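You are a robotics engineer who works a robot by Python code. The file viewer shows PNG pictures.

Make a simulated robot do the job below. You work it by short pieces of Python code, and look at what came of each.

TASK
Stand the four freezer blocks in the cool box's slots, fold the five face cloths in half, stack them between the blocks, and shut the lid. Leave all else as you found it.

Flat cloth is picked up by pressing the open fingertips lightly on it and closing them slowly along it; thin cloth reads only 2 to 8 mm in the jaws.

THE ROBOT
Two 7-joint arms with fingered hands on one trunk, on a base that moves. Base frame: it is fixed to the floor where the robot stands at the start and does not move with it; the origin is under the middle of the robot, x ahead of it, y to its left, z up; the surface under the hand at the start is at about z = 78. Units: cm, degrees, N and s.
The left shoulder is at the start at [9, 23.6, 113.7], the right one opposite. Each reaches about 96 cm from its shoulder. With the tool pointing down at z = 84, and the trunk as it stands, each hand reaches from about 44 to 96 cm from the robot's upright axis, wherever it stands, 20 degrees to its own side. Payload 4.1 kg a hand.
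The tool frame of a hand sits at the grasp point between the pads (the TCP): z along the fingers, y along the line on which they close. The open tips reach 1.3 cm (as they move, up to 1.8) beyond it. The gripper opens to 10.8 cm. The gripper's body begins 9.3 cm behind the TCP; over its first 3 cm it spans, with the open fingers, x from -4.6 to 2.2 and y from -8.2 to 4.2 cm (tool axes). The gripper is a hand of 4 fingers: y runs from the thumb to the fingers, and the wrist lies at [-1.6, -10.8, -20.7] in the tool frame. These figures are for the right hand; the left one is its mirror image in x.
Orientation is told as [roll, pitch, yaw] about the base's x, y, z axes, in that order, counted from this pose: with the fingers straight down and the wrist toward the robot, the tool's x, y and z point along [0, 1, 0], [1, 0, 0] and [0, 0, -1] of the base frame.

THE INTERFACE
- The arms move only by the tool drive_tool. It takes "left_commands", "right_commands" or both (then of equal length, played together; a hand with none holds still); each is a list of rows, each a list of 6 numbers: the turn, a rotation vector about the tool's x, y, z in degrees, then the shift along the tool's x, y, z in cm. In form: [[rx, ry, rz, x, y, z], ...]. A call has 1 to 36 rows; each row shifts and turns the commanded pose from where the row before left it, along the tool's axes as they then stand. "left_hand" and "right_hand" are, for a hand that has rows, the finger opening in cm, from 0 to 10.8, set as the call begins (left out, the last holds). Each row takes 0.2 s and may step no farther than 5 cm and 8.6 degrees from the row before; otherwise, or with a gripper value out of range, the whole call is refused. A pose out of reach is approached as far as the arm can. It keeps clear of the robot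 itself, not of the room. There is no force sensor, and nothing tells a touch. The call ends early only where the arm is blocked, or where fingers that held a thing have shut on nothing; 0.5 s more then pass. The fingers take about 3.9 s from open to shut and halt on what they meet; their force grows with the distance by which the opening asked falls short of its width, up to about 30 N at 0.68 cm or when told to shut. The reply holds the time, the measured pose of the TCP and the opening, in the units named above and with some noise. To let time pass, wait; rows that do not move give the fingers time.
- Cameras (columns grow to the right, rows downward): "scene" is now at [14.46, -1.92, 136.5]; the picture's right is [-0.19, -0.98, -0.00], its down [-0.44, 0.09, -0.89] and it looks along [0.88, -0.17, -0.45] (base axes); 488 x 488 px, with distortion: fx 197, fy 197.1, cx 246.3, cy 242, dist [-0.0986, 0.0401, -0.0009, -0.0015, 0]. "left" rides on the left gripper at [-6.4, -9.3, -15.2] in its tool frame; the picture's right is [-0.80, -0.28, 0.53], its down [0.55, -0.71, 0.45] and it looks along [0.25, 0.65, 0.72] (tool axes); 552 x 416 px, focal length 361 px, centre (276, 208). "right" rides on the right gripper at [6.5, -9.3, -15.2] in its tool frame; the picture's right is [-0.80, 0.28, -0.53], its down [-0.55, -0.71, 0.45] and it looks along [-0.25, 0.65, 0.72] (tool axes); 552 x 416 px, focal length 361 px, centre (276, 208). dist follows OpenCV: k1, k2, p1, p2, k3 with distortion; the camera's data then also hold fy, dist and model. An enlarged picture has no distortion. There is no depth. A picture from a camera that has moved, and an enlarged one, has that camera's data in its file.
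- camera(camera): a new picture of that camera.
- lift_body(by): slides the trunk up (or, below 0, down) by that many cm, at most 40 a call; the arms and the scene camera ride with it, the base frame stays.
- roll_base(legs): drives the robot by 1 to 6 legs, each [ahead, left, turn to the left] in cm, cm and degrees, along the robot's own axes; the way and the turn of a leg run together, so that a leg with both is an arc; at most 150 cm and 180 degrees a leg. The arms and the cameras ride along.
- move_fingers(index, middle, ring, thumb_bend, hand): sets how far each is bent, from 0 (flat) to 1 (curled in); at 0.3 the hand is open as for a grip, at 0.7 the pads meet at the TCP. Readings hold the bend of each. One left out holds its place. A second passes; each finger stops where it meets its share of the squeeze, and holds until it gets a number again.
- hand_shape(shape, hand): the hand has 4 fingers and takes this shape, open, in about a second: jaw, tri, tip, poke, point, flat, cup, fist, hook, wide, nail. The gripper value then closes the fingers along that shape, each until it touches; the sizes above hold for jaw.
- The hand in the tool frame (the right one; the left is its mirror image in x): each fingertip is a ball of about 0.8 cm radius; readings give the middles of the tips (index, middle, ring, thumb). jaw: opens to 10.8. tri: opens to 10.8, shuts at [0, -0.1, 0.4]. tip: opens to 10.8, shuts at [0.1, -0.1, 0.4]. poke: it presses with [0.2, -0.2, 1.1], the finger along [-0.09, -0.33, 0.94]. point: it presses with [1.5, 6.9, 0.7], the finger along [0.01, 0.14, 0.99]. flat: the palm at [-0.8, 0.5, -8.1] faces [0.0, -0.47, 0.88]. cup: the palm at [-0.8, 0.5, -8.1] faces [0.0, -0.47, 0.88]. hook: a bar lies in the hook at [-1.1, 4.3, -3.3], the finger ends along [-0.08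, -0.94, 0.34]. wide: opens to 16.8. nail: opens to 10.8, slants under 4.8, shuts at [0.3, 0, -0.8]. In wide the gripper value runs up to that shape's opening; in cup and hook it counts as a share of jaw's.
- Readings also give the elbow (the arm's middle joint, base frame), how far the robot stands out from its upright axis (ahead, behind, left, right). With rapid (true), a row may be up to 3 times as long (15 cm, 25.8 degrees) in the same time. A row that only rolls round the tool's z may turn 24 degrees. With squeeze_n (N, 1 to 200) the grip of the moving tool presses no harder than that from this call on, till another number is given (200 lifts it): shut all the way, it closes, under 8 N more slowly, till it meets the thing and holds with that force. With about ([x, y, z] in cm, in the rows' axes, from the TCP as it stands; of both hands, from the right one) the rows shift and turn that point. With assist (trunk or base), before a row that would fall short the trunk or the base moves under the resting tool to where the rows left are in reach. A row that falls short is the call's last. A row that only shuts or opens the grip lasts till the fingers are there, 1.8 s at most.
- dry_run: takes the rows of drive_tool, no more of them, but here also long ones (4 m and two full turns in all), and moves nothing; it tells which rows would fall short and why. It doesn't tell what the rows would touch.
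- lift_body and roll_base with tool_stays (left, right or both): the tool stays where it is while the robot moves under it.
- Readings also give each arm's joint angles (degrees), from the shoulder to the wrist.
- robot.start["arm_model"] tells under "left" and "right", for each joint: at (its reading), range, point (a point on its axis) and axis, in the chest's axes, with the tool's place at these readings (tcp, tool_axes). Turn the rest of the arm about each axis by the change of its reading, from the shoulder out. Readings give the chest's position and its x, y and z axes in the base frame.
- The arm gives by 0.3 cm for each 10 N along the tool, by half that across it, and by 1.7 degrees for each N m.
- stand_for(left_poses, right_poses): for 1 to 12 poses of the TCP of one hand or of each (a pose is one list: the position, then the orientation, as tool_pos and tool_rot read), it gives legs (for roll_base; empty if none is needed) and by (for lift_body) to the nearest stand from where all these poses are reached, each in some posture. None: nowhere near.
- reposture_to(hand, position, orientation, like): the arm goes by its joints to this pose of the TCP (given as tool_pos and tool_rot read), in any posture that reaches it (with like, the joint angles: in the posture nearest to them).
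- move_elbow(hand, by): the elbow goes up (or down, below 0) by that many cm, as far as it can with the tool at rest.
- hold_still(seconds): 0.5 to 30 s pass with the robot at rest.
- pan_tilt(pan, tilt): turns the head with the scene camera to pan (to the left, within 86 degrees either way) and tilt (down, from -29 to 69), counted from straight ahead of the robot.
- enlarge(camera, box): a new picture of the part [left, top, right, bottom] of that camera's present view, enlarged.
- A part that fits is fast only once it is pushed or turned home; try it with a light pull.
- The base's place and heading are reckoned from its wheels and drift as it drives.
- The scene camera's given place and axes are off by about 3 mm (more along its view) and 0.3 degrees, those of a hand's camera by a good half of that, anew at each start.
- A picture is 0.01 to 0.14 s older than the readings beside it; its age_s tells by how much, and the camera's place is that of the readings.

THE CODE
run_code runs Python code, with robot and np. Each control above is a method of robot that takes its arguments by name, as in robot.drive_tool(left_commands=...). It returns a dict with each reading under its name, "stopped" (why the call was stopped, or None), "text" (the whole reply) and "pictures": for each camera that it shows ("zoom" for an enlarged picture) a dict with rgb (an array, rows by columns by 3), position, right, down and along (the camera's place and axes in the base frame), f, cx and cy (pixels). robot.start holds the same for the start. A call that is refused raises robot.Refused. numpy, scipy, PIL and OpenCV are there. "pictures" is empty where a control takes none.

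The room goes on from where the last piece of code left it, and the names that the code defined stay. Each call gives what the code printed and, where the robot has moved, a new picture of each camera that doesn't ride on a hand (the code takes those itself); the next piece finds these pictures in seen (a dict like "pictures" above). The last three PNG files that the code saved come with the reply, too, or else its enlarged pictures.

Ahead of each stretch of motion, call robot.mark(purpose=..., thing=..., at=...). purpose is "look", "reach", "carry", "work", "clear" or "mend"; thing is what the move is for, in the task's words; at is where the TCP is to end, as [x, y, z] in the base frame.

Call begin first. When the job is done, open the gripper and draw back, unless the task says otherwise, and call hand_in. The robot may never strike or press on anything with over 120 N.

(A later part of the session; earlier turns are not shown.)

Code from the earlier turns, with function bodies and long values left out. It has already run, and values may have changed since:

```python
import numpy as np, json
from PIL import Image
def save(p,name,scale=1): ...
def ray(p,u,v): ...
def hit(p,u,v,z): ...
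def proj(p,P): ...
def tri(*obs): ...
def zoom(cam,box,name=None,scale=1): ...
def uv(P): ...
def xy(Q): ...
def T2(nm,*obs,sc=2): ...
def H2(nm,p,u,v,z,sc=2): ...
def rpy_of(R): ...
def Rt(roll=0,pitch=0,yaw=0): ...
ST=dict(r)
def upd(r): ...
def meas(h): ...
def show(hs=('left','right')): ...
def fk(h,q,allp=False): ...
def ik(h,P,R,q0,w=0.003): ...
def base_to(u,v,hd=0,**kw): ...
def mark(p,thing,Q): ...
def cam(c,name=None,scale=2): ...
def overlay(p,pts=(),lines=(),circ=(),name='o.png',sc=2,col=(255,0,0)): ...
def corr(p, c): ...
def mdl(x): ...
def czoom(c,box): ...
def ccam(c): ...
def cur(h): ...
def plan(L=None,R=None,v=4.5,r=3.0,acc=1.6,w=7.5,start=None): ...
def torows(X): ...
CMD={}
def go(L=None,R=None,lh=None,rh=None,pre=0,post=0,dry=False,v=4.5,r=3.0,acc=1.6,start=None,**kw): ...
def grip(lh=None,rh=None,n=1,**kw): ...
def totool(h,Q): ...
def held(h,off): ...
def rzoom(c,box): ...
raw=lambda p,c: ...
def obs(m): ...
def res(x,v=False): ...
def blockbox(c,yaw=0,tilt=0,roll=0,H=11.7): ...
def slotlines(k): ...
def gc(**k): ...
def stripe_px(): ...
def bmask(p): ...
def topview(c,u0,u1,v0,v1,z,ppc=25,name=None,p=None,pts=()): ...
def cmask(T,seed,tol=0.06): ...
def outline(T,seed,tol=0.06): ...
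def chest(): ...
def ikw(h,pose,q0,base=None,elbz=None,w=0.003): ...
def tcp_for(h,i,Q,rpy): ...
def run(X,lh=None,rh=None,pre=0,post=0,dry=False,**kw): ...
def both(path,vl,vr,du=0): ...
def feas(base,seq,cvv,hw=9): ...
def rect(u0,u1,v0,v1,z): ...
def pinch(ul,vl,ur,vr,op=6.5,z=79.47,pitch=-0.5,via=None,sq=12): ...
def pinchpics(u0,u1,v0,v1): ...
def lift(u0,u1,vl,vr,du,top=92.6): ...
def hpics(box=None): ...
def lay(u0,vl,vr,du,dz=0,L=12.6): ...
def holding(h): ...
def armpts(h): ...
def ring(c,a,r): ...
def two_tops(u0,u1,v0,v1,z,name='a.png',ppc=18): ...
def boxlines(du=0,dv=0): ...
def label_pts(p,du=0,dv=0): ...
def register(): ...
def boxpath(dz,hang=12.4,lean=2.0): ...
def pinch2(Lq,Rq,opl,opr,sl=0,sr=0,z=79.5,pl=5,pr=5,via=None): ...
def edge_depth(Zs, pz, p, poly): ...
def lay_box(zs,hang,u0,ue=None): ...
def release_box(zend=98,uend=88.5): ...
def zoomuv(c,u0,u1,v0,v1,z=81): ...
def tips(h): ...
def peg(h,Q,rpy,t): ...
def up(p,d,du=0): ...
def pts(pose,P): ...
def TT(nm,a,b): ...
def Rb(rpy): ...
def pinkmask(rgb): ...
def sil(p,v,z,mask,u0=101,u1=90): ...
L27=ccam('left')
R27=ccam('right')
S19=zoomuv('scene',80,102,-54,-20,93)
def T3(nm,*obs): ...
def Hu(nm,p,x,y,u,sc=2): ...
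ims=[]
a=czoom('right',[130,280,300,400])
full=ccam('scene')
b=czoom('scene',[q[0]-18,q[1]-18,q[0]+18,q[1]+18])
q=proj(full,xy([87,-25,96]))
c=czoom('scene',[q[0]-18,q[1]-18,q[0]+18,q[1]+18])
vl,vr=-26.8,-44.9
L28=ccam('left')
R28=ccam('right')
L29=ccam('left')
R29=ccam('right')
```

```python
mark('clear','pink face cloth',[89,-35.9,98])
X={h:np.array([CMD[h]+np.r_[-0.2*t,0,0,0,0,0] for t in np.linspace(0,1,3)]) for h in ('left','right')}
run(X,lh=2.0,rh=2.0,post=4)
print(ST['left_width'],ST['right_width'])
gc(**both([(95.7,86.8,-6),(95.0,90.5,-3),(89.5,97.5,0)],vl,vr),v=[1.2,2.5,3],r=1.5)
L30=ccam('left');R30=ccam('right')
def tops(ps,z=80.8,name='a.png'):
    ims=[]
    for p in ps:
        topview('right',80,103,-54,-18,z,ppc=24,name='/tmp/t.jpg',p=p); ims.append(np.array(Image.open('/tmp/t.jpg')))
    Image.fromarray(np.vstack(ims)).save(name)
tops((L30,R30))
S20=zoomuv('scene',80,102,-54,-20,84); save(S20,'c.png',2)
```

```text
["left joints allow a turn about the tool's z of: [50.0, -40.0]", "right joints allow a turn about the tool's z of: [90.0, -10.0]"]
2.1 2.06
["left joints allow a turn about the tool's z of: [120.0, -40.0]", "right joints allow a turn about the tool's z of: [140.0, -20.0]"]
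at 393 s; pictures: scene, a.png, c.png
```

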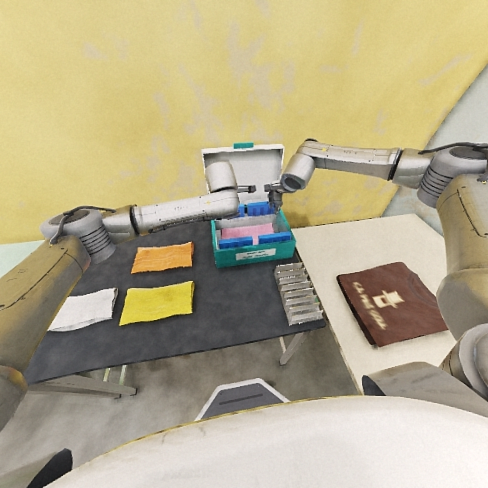

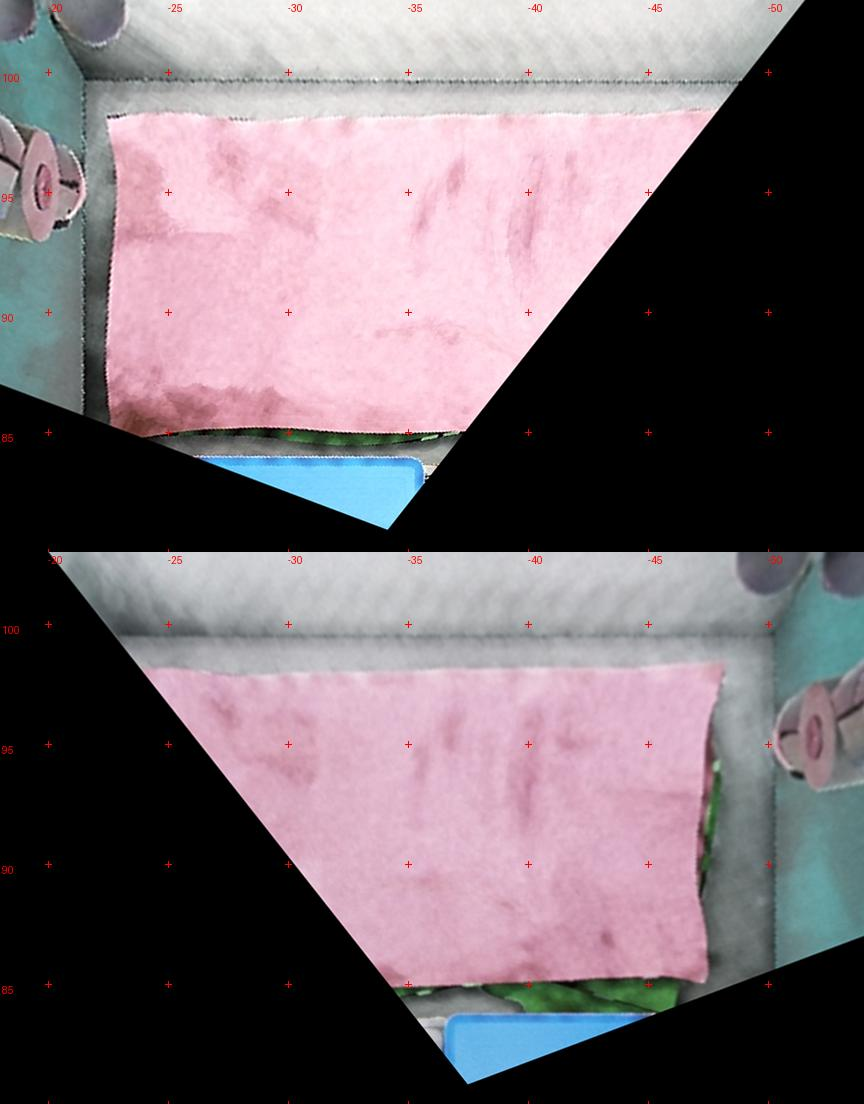

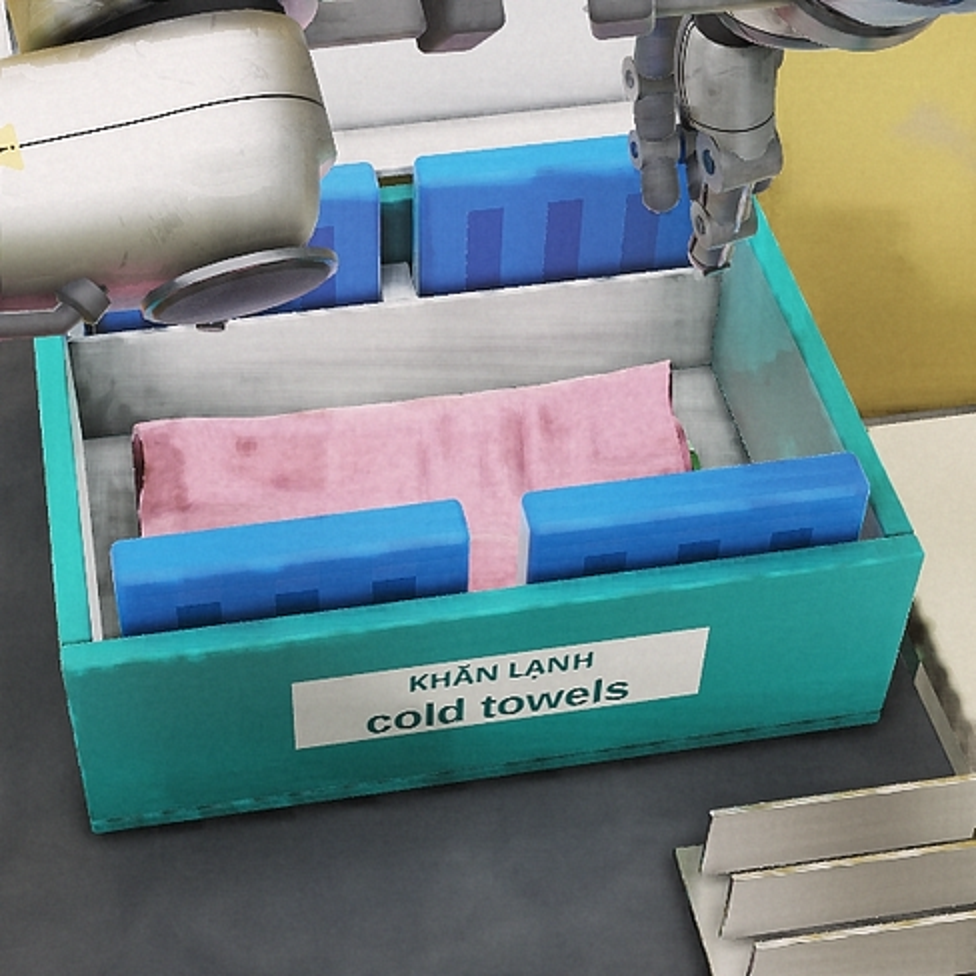

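```python
save(zoomuv('right',83,99,-50,-41,80.5),'a.png',2); save(zoomuv('left',83,99,-30,-21,80.5),'b.png',2)
mS,mL,mR=pinkmask(S20['rgb']),pinkmask(L30['rgb']),pinkmask(R30['rgb'])
for v in (-24,-27,-30,-33,-36,-39,-42,-44.5,-46.5):
    zs=np.arange(81,85.1,0.25); a=np.array([sil(S20,v,z,mS) for z in zs]); p,m=(L30,mL) if v>-34 else (R30,mR); b=np.array([sil(p,v,z,m) for z in zs])
    i=np.nanargmin(np.abs(a-b)); print(v,'z',zs[i],'u',round(a[i],2),round(b[i],2))
print(register())
```

```text
-24 z 83.75 u 96.3 96.35
-27 z 82.75 u 97.1 97.05
-30 z 82.75 u 96.85 96.8
-33 z 82.5 u 96.85 96.9
-36 z 82.75 u 96.7 96.75
-39 z 82.0 u 97.4 97.35
-42 z 82.25 u 97.3 97.3
-44.5 z 82.5 u 97.1 97.15
-46.5 z 82.75 u 97.15 97.2
box du,dv 1.13 0.46 label w 16.06 vs 16.01 h 3.89 3.96
(np.float64(1.1275189052915522), np.float64(0.457314260829051))
at 393 s; pictures: a.png, b.png
```

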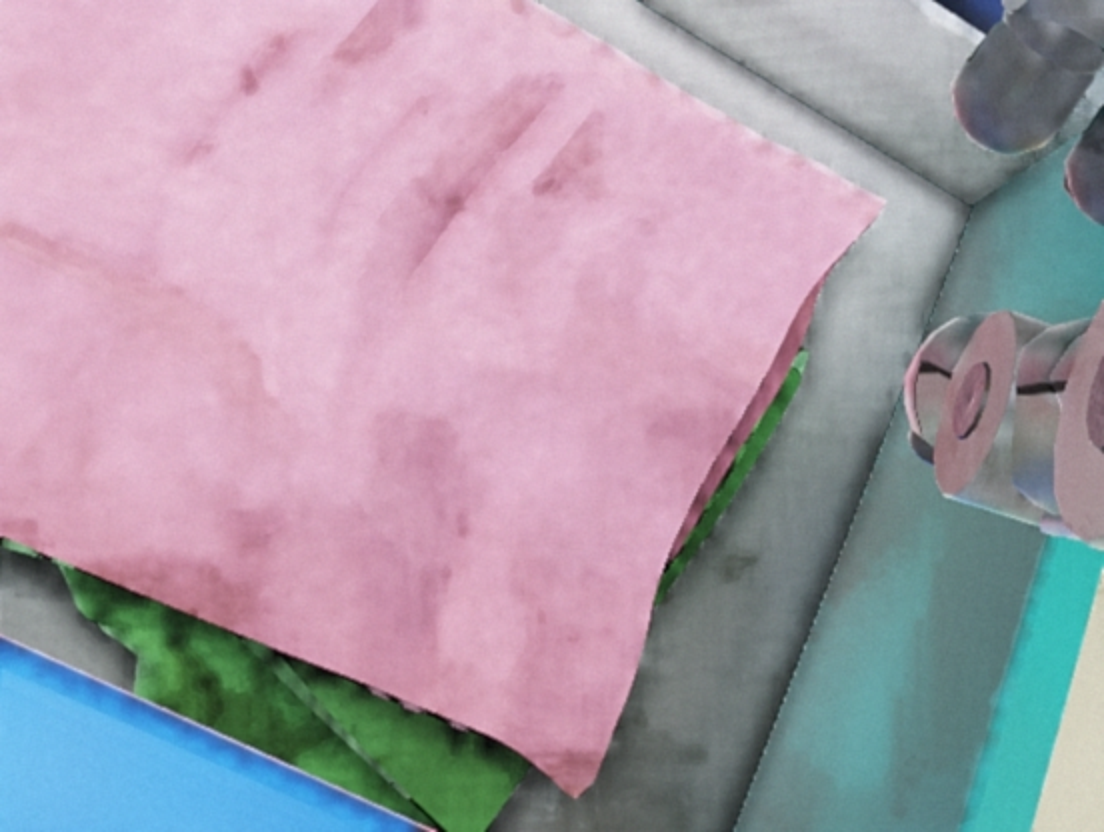

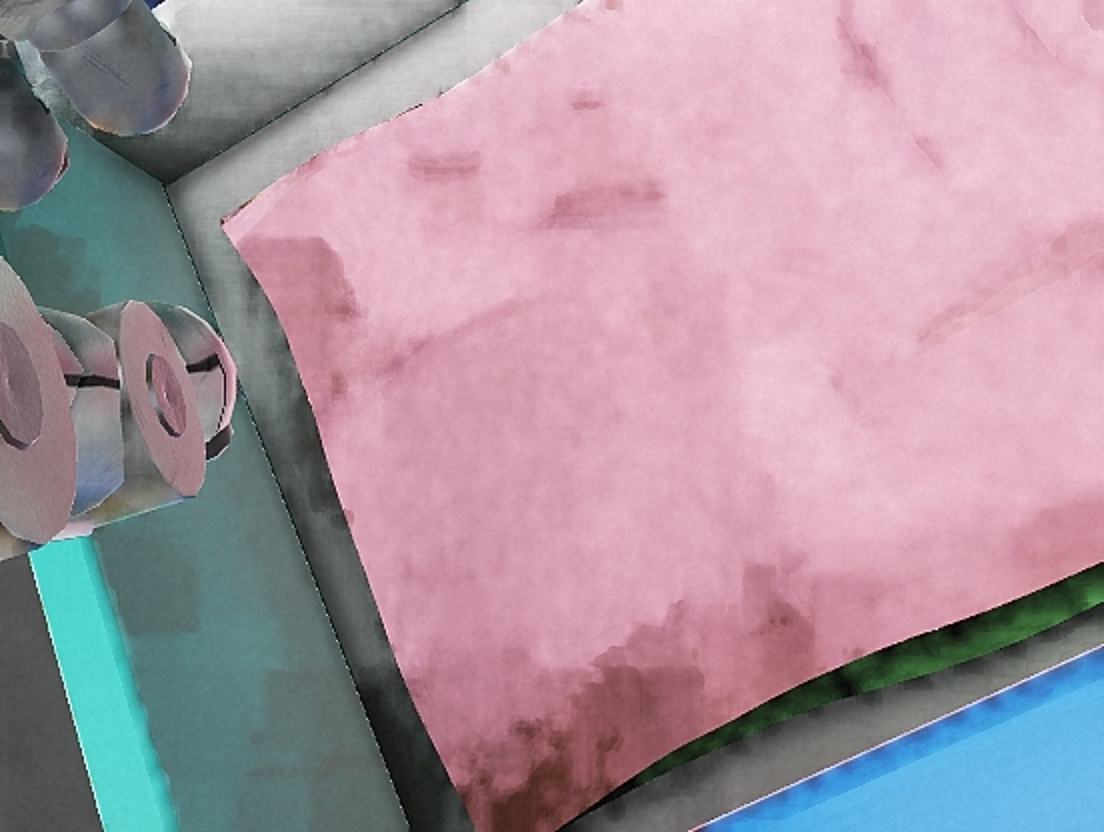

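```python
print(feas((17.5,11.3,124.3),[(89.5,97.5,0),(92,84,5),(92,79.5,5),(90,90,0),(89,104.5,0)],2.4))
mark('reach','orange face cloth',[92,2.4,79.5])
base_to(17.5,11.3)
for h in ('left','right'): CMD[h]=cur(h)
show()
L31=ccam('left');R31=ccam('right')
ims=[]
for p in (L31,R31):
    topview('right',78,100,-15,20,78.8,ppc=24,name='/tmp/t.jpg',p=p); ims.append(np.array(Image.open('/tmp/t.jpg')))
Image.fromarray(np.vstack(ims)).save('a.png')
S21=zoomuv('scene',78,100,-15,20,79); save(S21,'b.png',2)
```

```text
[(0.0, 29, 6), (0.0, 38, 5)]
leg [-0.26, 33.41, 0.2]
left uvz [89.07  6.97 97.56] rpy [0.  0.  0.6] w 2.1 q [73.4, 24.2, -72.7, 90.1, 39.4, -81.3, 82.4] elb [ 62.7   39.27 116.7 ]
right uvz [ 89.41 -11.37  97.45] rpy [-0.2 -0.2  0.6] w 2.04 q [77.5, 59.8, -79.1, 87.0, -117.2, 54.8, -125.3] elb [ 56.28 -36.56 127.2 ]
base [16.96 10.65] 0.7 chest z 124.3 t 395.5 stopped None
at 396 s; pictures: scene, a.png, b.png
```

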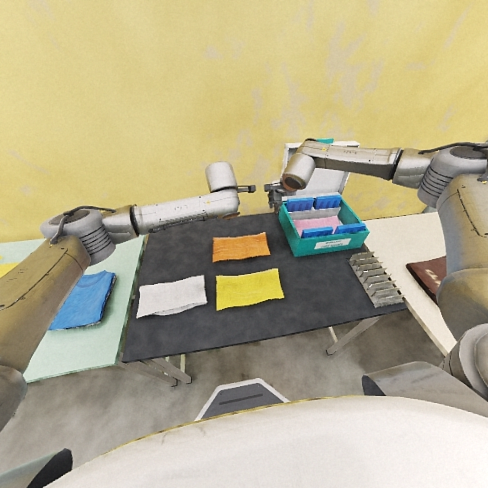

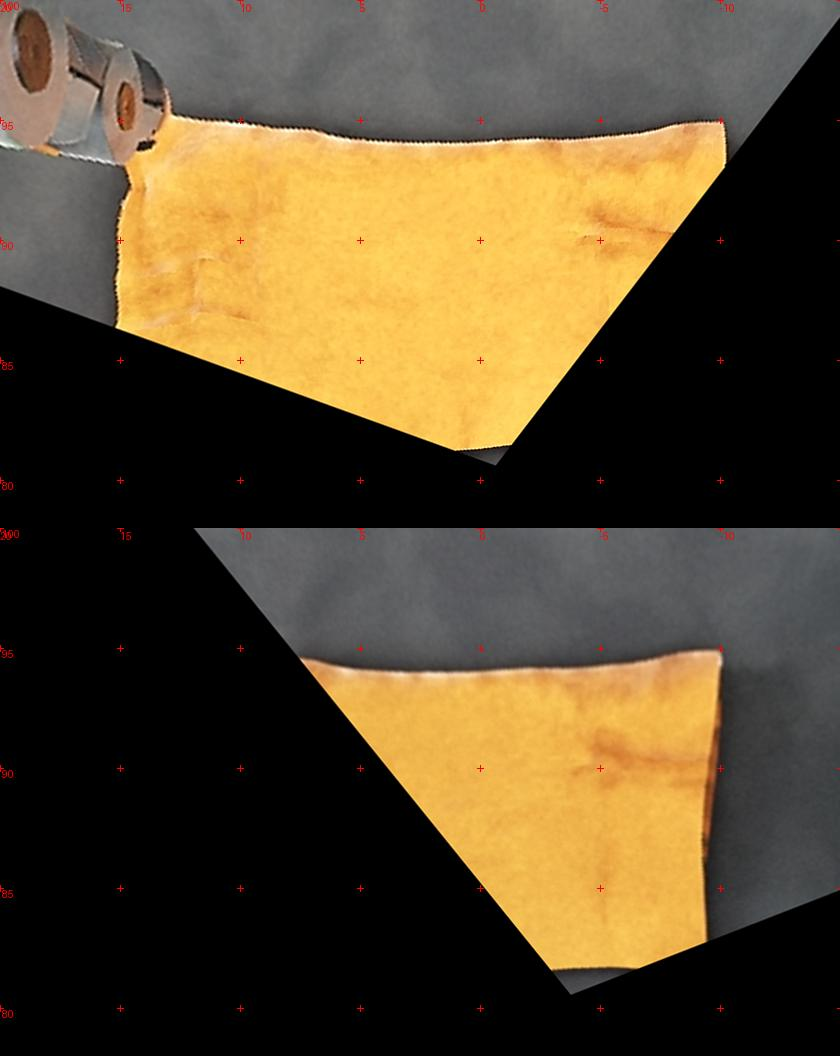

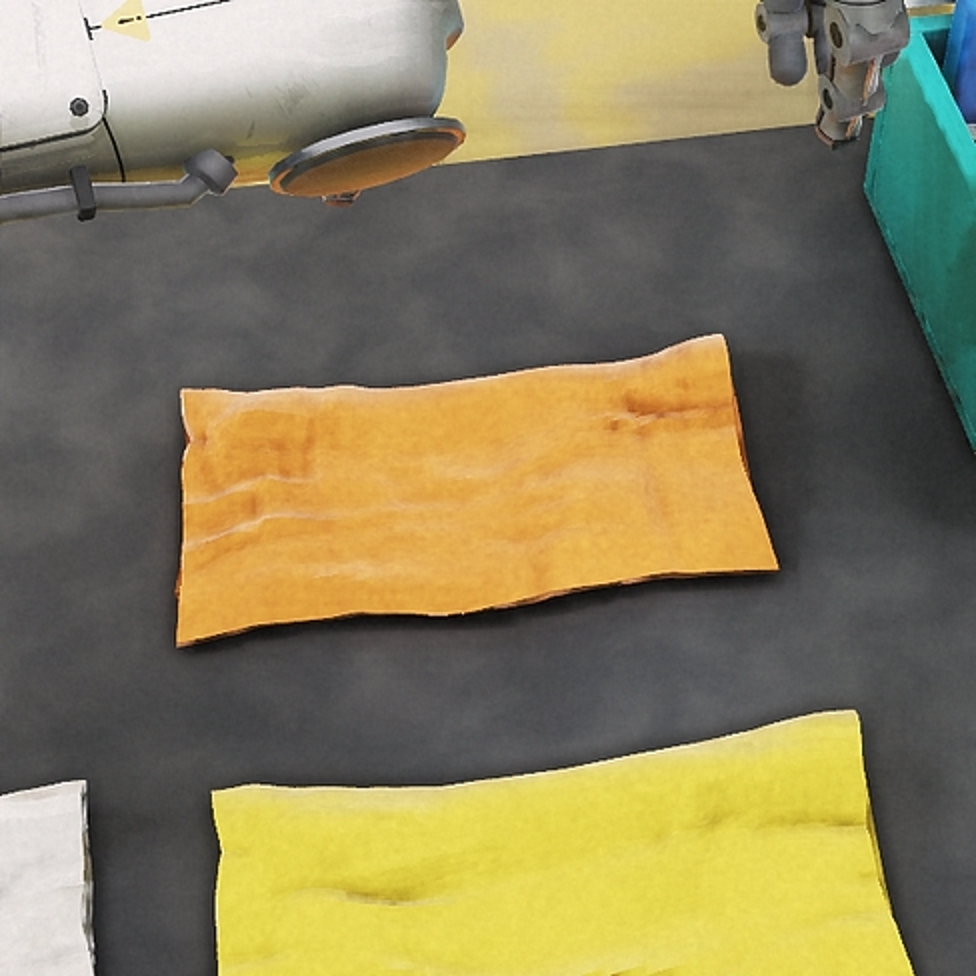

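```python
def colmask(rgb,kind):
    a=rgb.astype(int)
    if kind=='pink': return pinkmask(rgb)
    if kind in('orange','yellow'): return (a[...,0]>140)&(a[...,0]-a[...,2]>35)
    if kind=='white': return (a.min(-1)>150)
def crease(S,Lp,Rp,vs,kind,u0,u1,zr,vmid):
    mS,mL,mR=[colmask(p['rgb'],kind) for p in (S,Lp,Rp)]
    for v in vs:
        zs=np.arange(zr[0],zr[1],0.2); a=np.array([sil(S,v,z,mS,u0,u1) for z in zs]); p,m=(Lp,mL) if v>vmid else (Rp,mR); b=np.array([sil(p,v,z,m,u0,u1) for z in zs])
        if np.all(np.isnan(a-b)): print(v,'none'); continue
        i=np.nanargmin(np.abs(a-b)); print(v,'z',round(zs[i],1),'u',round(a[i],2),round(b[i],2))
crease(S21,L31,R31,(12,11,8,3,-3,-6.5,-9),'orange',98,88,(78.2,82),2)
for nm,x,y,z in (('top L',177,646,78.4),('bot L',177,594,78.4),('top R',779,570,78.5),('crease L',181,390,80),('crease R',722,336,80),('near mid',450,614,78.7)): H2(nm,S21,x,y,z)
full=ccam('scene'); q=proj(full,xy([86,-8,78.5])); save(czoom('scene',[q[0]-14,q[1]-14,q[0]+14,q[1]+14]),'a.png',2)
q=proj(full,xy([86,13,78.5])); save(czoom('scene',[q[0]-14,q[1]-14,q[0]+14,q[1]+14]),'b.png',2)
```

```text
12 z 79.0 u 95.0 94.95
11 z 79.0 u 94.85 94.9
8 z 79.0 u 94.6 94.55
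3 z 79.4 u 93.75 93.8
-3 z 79.4 u 93.95 93.9
-6.5 z 79.0 u 94.3 94.25
-9 z 79.4 u 94.65 94.65
top L [81.79 15.36 78.4 ]
bot L [84.46 15.23 78.4 ]
top R [81.62 -9.51 78.5 ]
crease L [94.55 14.37 80.  ]
crease R [94.02 -9.84 80.  ]
near mid [81.4   4.31 78.7 ]
at 396 s; pictures: a.png, b.png
```

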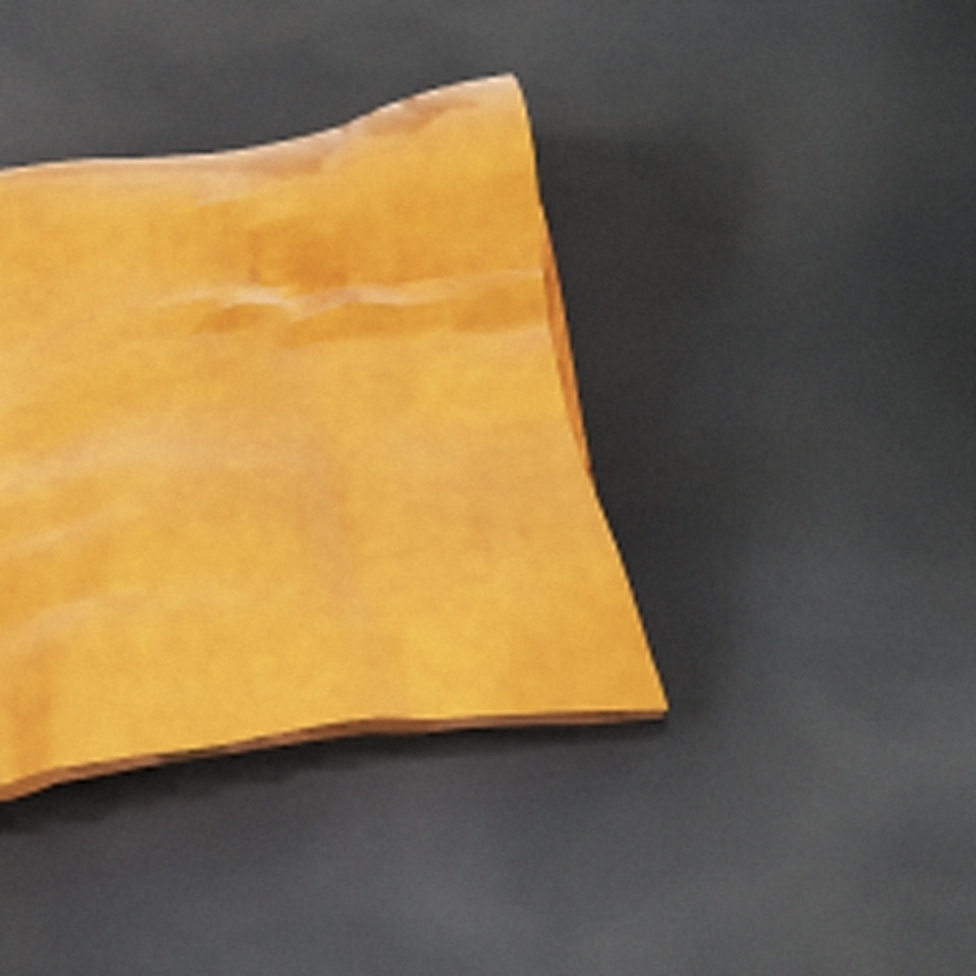

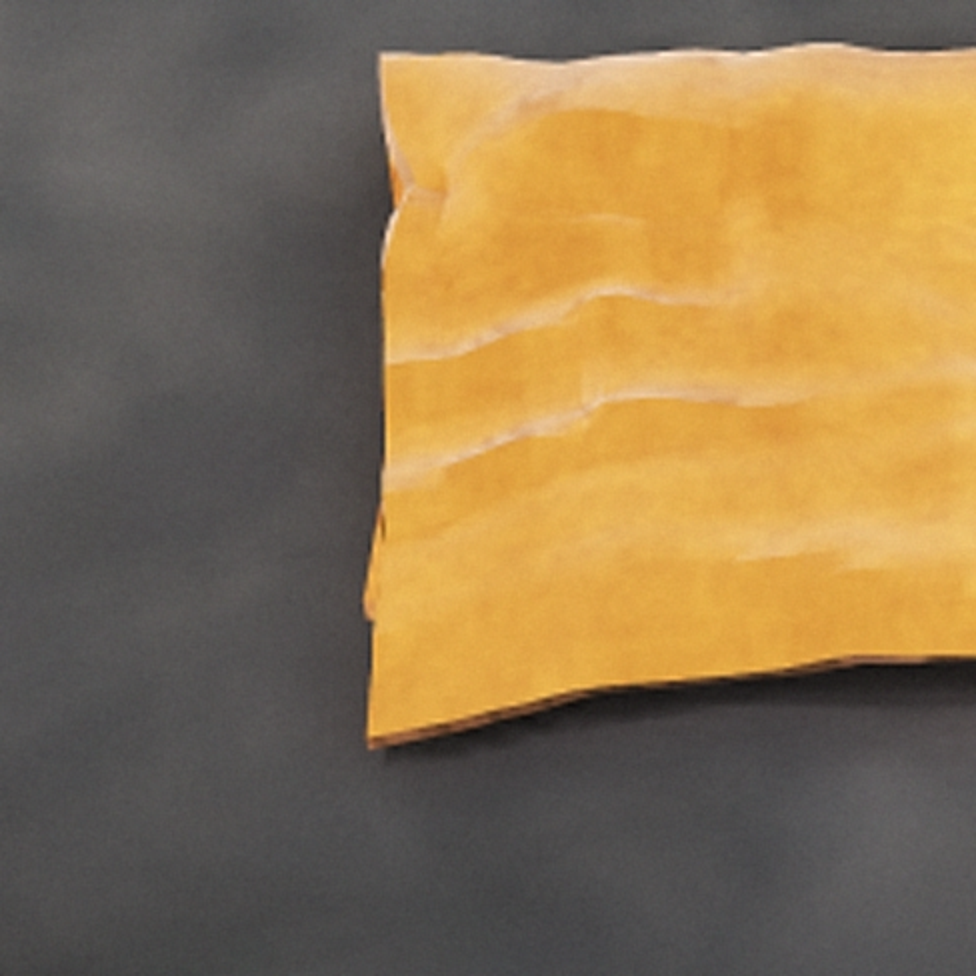

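```python
pinch2((92.5,11.5),(91.9,-6.3),6.5,6.5,pl=3.3,pr=3.3,via=dict(L=[[91.3,10.6,88,0,2,0]],R=[[91.0,-7.3,88,0,2,0]]))
L32=ccam('left');R32=ccam('right'); Image.fromarray(np.hstack([L32['rgb'],R32['rgb']])).resize((1656,624),Image.LANCZOS).save('a.png')
S22=zoomuv('scene',78,100,-15,20,79); save(S22,'b.png',2)
```

```text
["left joints allow a turn about the tool's z of: [50.0, -30.0]", "right joints allow a turn about the tool's z of: [80.0, -20.0]"]
left [92.53 11.47 79.6   0.    3.2   0.  ] 6.32
right [91.9  -6.25 79.57  0.1   3.3   0.  ] 6.3
["left joints allow a turn about the tool's z of: [50.0, -30.0]", "right joints allow a turn about the tool's z of: [80.0, -20.0]"]
left [92.43 11.48 79.65  0.1   3.3   0.  ] 0.06 [[-0.66, -0.29, 0.24], [0.95, -0.11, 0.3], [2.72, 0.05, 0.05], [0.08, -2.23, 0.27]] 2.03
right [91.83 -6.3  79.72 -0.    3.5   0.  ] 0.0 [[0.72, -0.26, 0.19], [-1.0, -0.02, 0.43], [-2.8, 0.12, 0.04], [-0.16, -2.39, 0.39]] 2.25
at 403 s; pictures: scene, a.png, b.png
```

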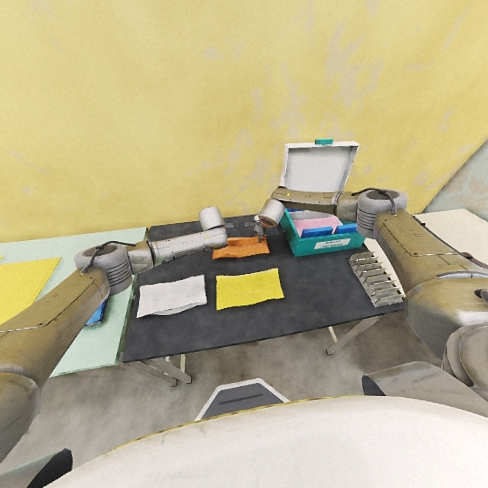

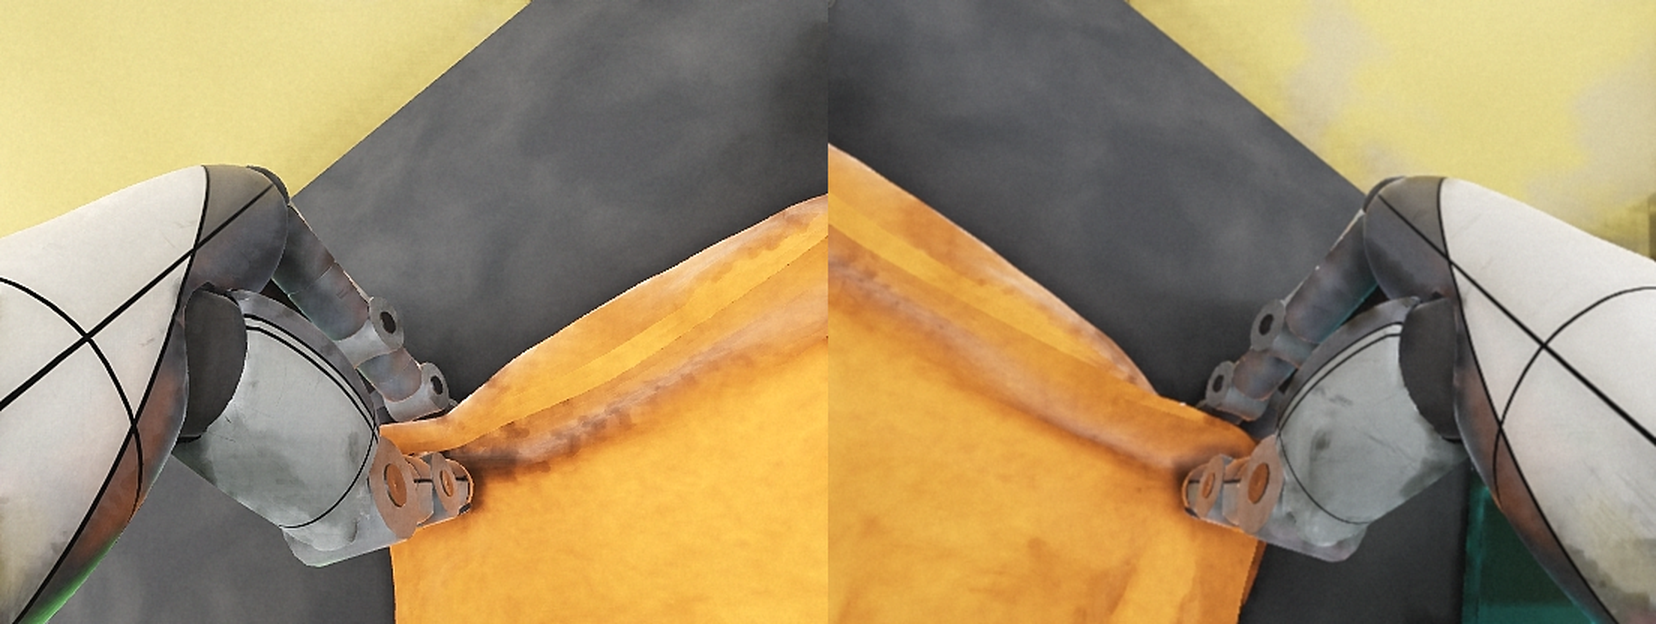

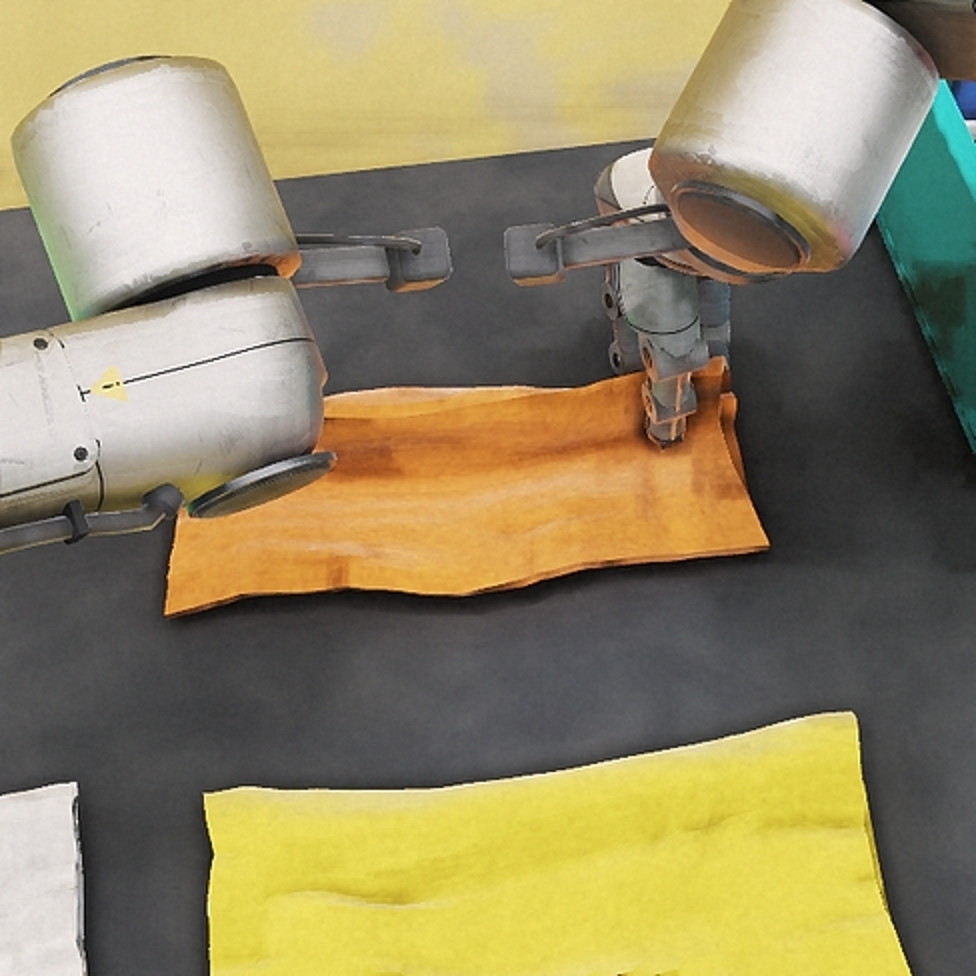

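```python
mark('carry','orange face cloth',[95.9,-35.8,84.2])
gc(L=[[91.8,11.5,84,0,2,0],[89.5,11.5,90,0,0,0],[89.5,11.4,104,0,0,0]],R=[[91.4,-6.3,84,0,2,0],[89.5,-6.3,90,0,0,0],[89.5,-6.4,104,0,0,0]],v=[1.5,2,2.5],r=2,acc=0.6,post=1)
print(holding('left'),holding('right'))
L33=ccam('left');R33=ccam('right'); Image.fromarray(np.hstack([L33['rgb'],R33['rgb']])).resize((1656,624),Image.LANCZOS).save('a.png')
S23=zoomuv('scene',80,102,-15,20,95); save(S23,'b.png',2)
```

```text
["left joints allow a turn about the tool's z of: [120.0, -30.0]", "right joints allow a turn about the tool's z of: [130.0, -30.0]"]
2.06 2.16
at 408 s; pictures: scene, a.png, b.png
```

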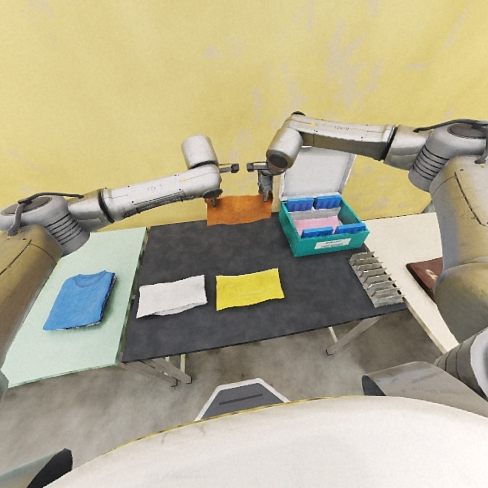

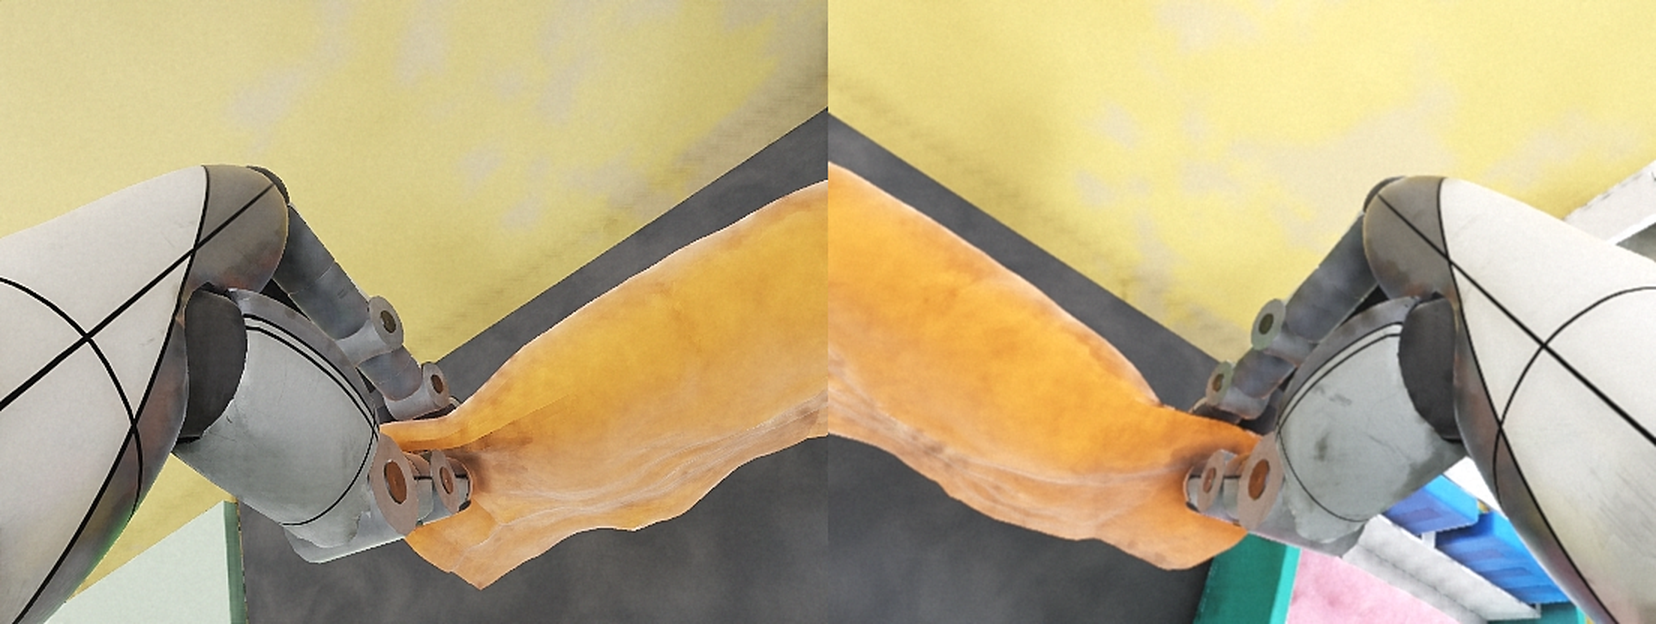

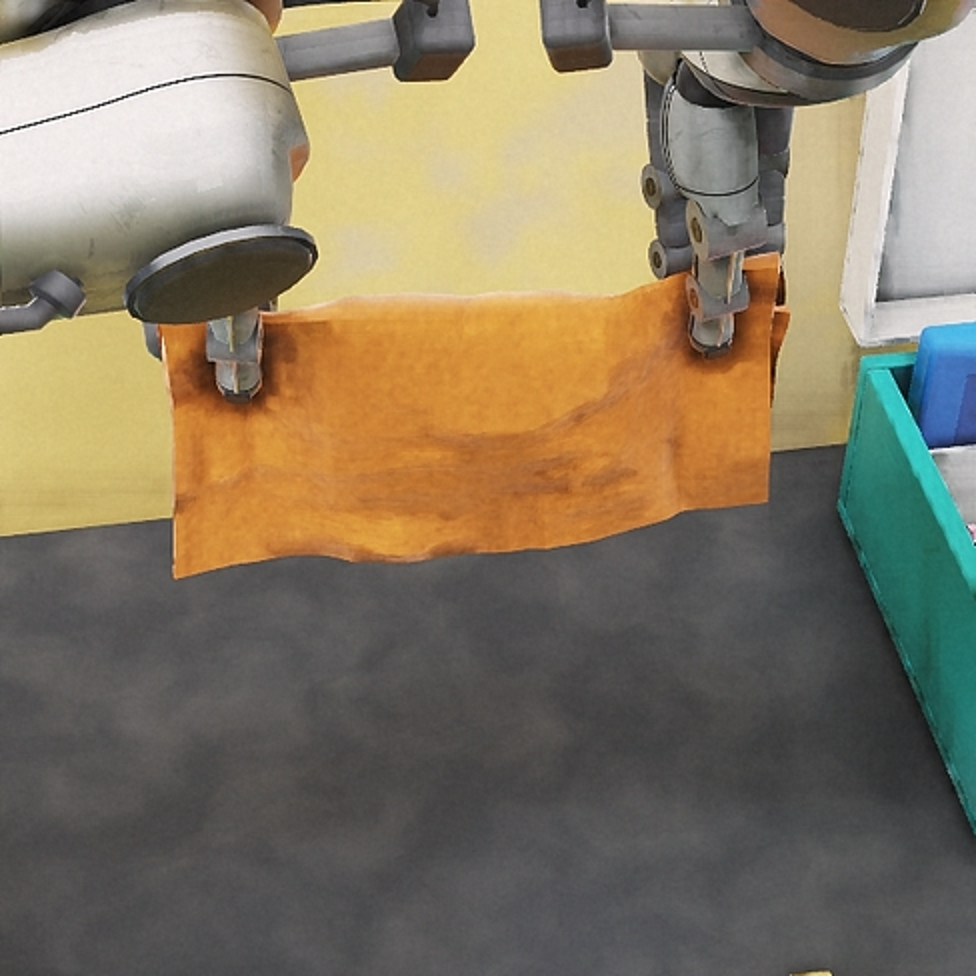

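```python
T3('top L',(L33,482,589,1.5),(S23,175,579,2))
T3('top R',(R33,1170-828,570,1.5),(S23,768,501,2))
T3('mid',(L33,745,462,1.5),(S23,490,552,2))
full=ccam('scene'); q=proj(full,xy([87.5,13,98.5])); save(czoom('scene',[q[0]-18,q[1]-18,q[0]+18,q[1]+18]),'a.png',2)
q=proj(full,xy([87.5,-7,98.5])); save(czoom('scene',[q[0]-18,q[1]-18,q[0]+18,q[1]+18]),'b.png',2)
```

```text
top L [86.16 15.14 95.01] [0.01, 0.01]
top R [86.59 -9.46 95.41] [0.07, 0.07]
mid [86.06  2.76 94.71] [0.37, 0.37]
at 408 s; pictures: a.png, b.png
```

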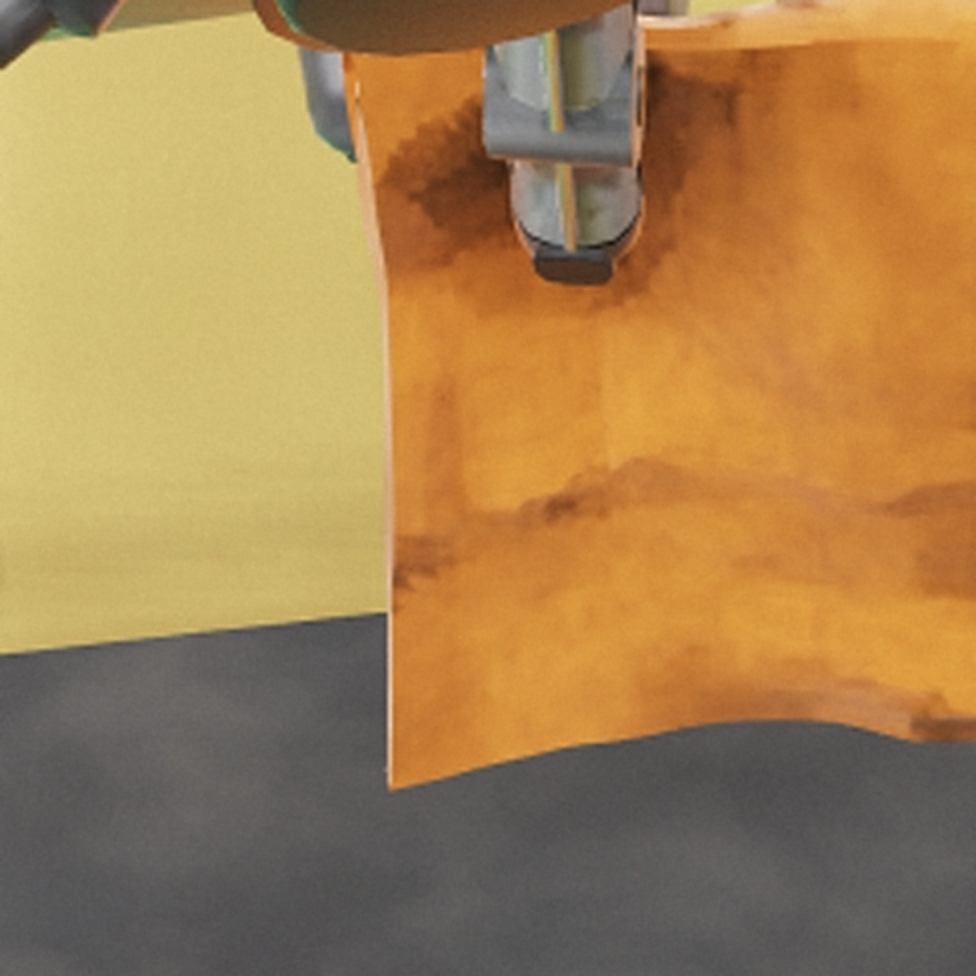

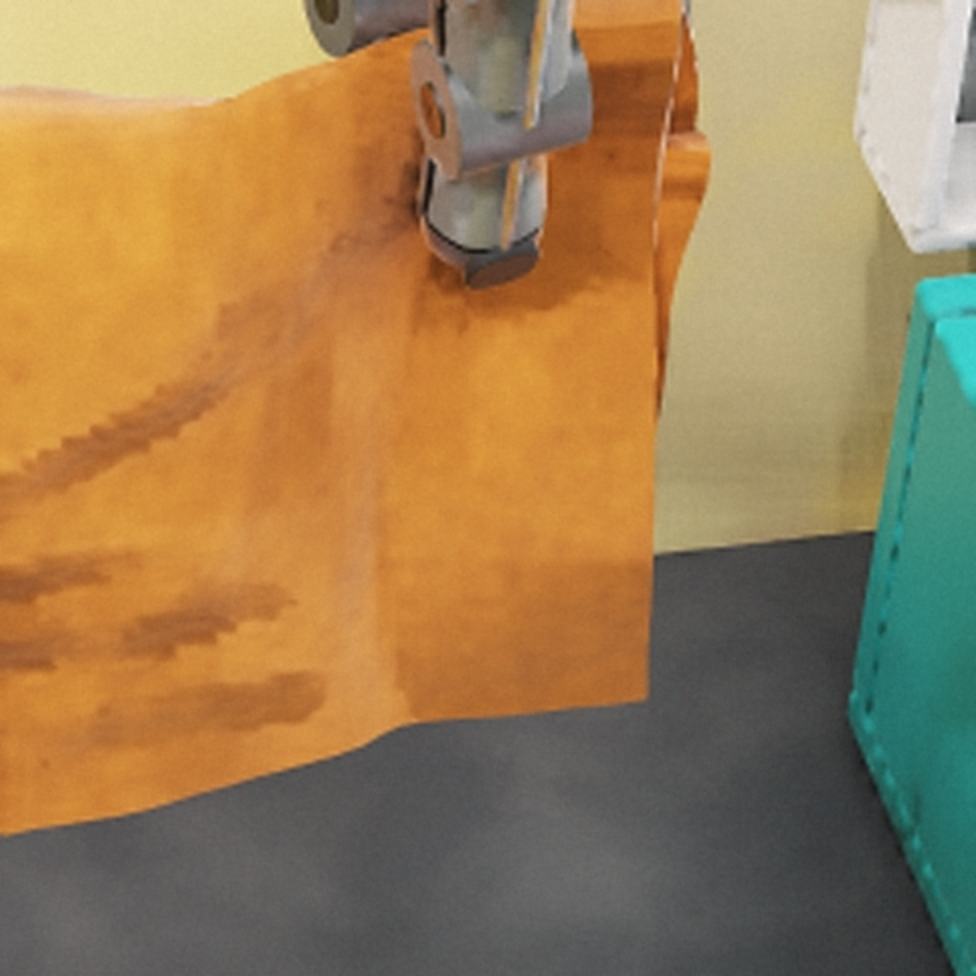

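```python
base_to(17.6,-22.5)
for h in ('left','right'): CMD[h]=cur(h)
show()
DU,DV=register(); print(holding('left'),holding('right'))
L34=ccam('left');R34=ccam('right'); tops((L34,R34),z=79.15)
S24=zoomuv('scene',80,102,-54,-14,92); save(S24,'b.png',2)
```

```text
leg [0.47, -33.15, -0.6]
left uvz [ 90.16 -22.98 104.01] rpy [-0.1 -0.3 -0.7] w 0.0 q [76.1, 31.4, -68.3, 96.3, 44.9, -84.3, 78.8] elb [ 63.72   9.37 120.2 ]
right uvz [ 89.87 -40.77 104.  ] rpy [ 0.   0.1 -0.9] w 0.0 q [84.1, 56.7, -77.3, 87.2, -113.8, 62.9, -123.4] elb [ 57.99 -67.79 130.2 ]
base [ 17.44 -22.47] -0.1 chest z 124.27 t 410.6 stopped None
box du,dv 1.26 0.63 label w 16.05 vs 16.01 h 3.88 3.96
2.1 2.16
at 411 s; pictures: scene, a.png, b.png
```

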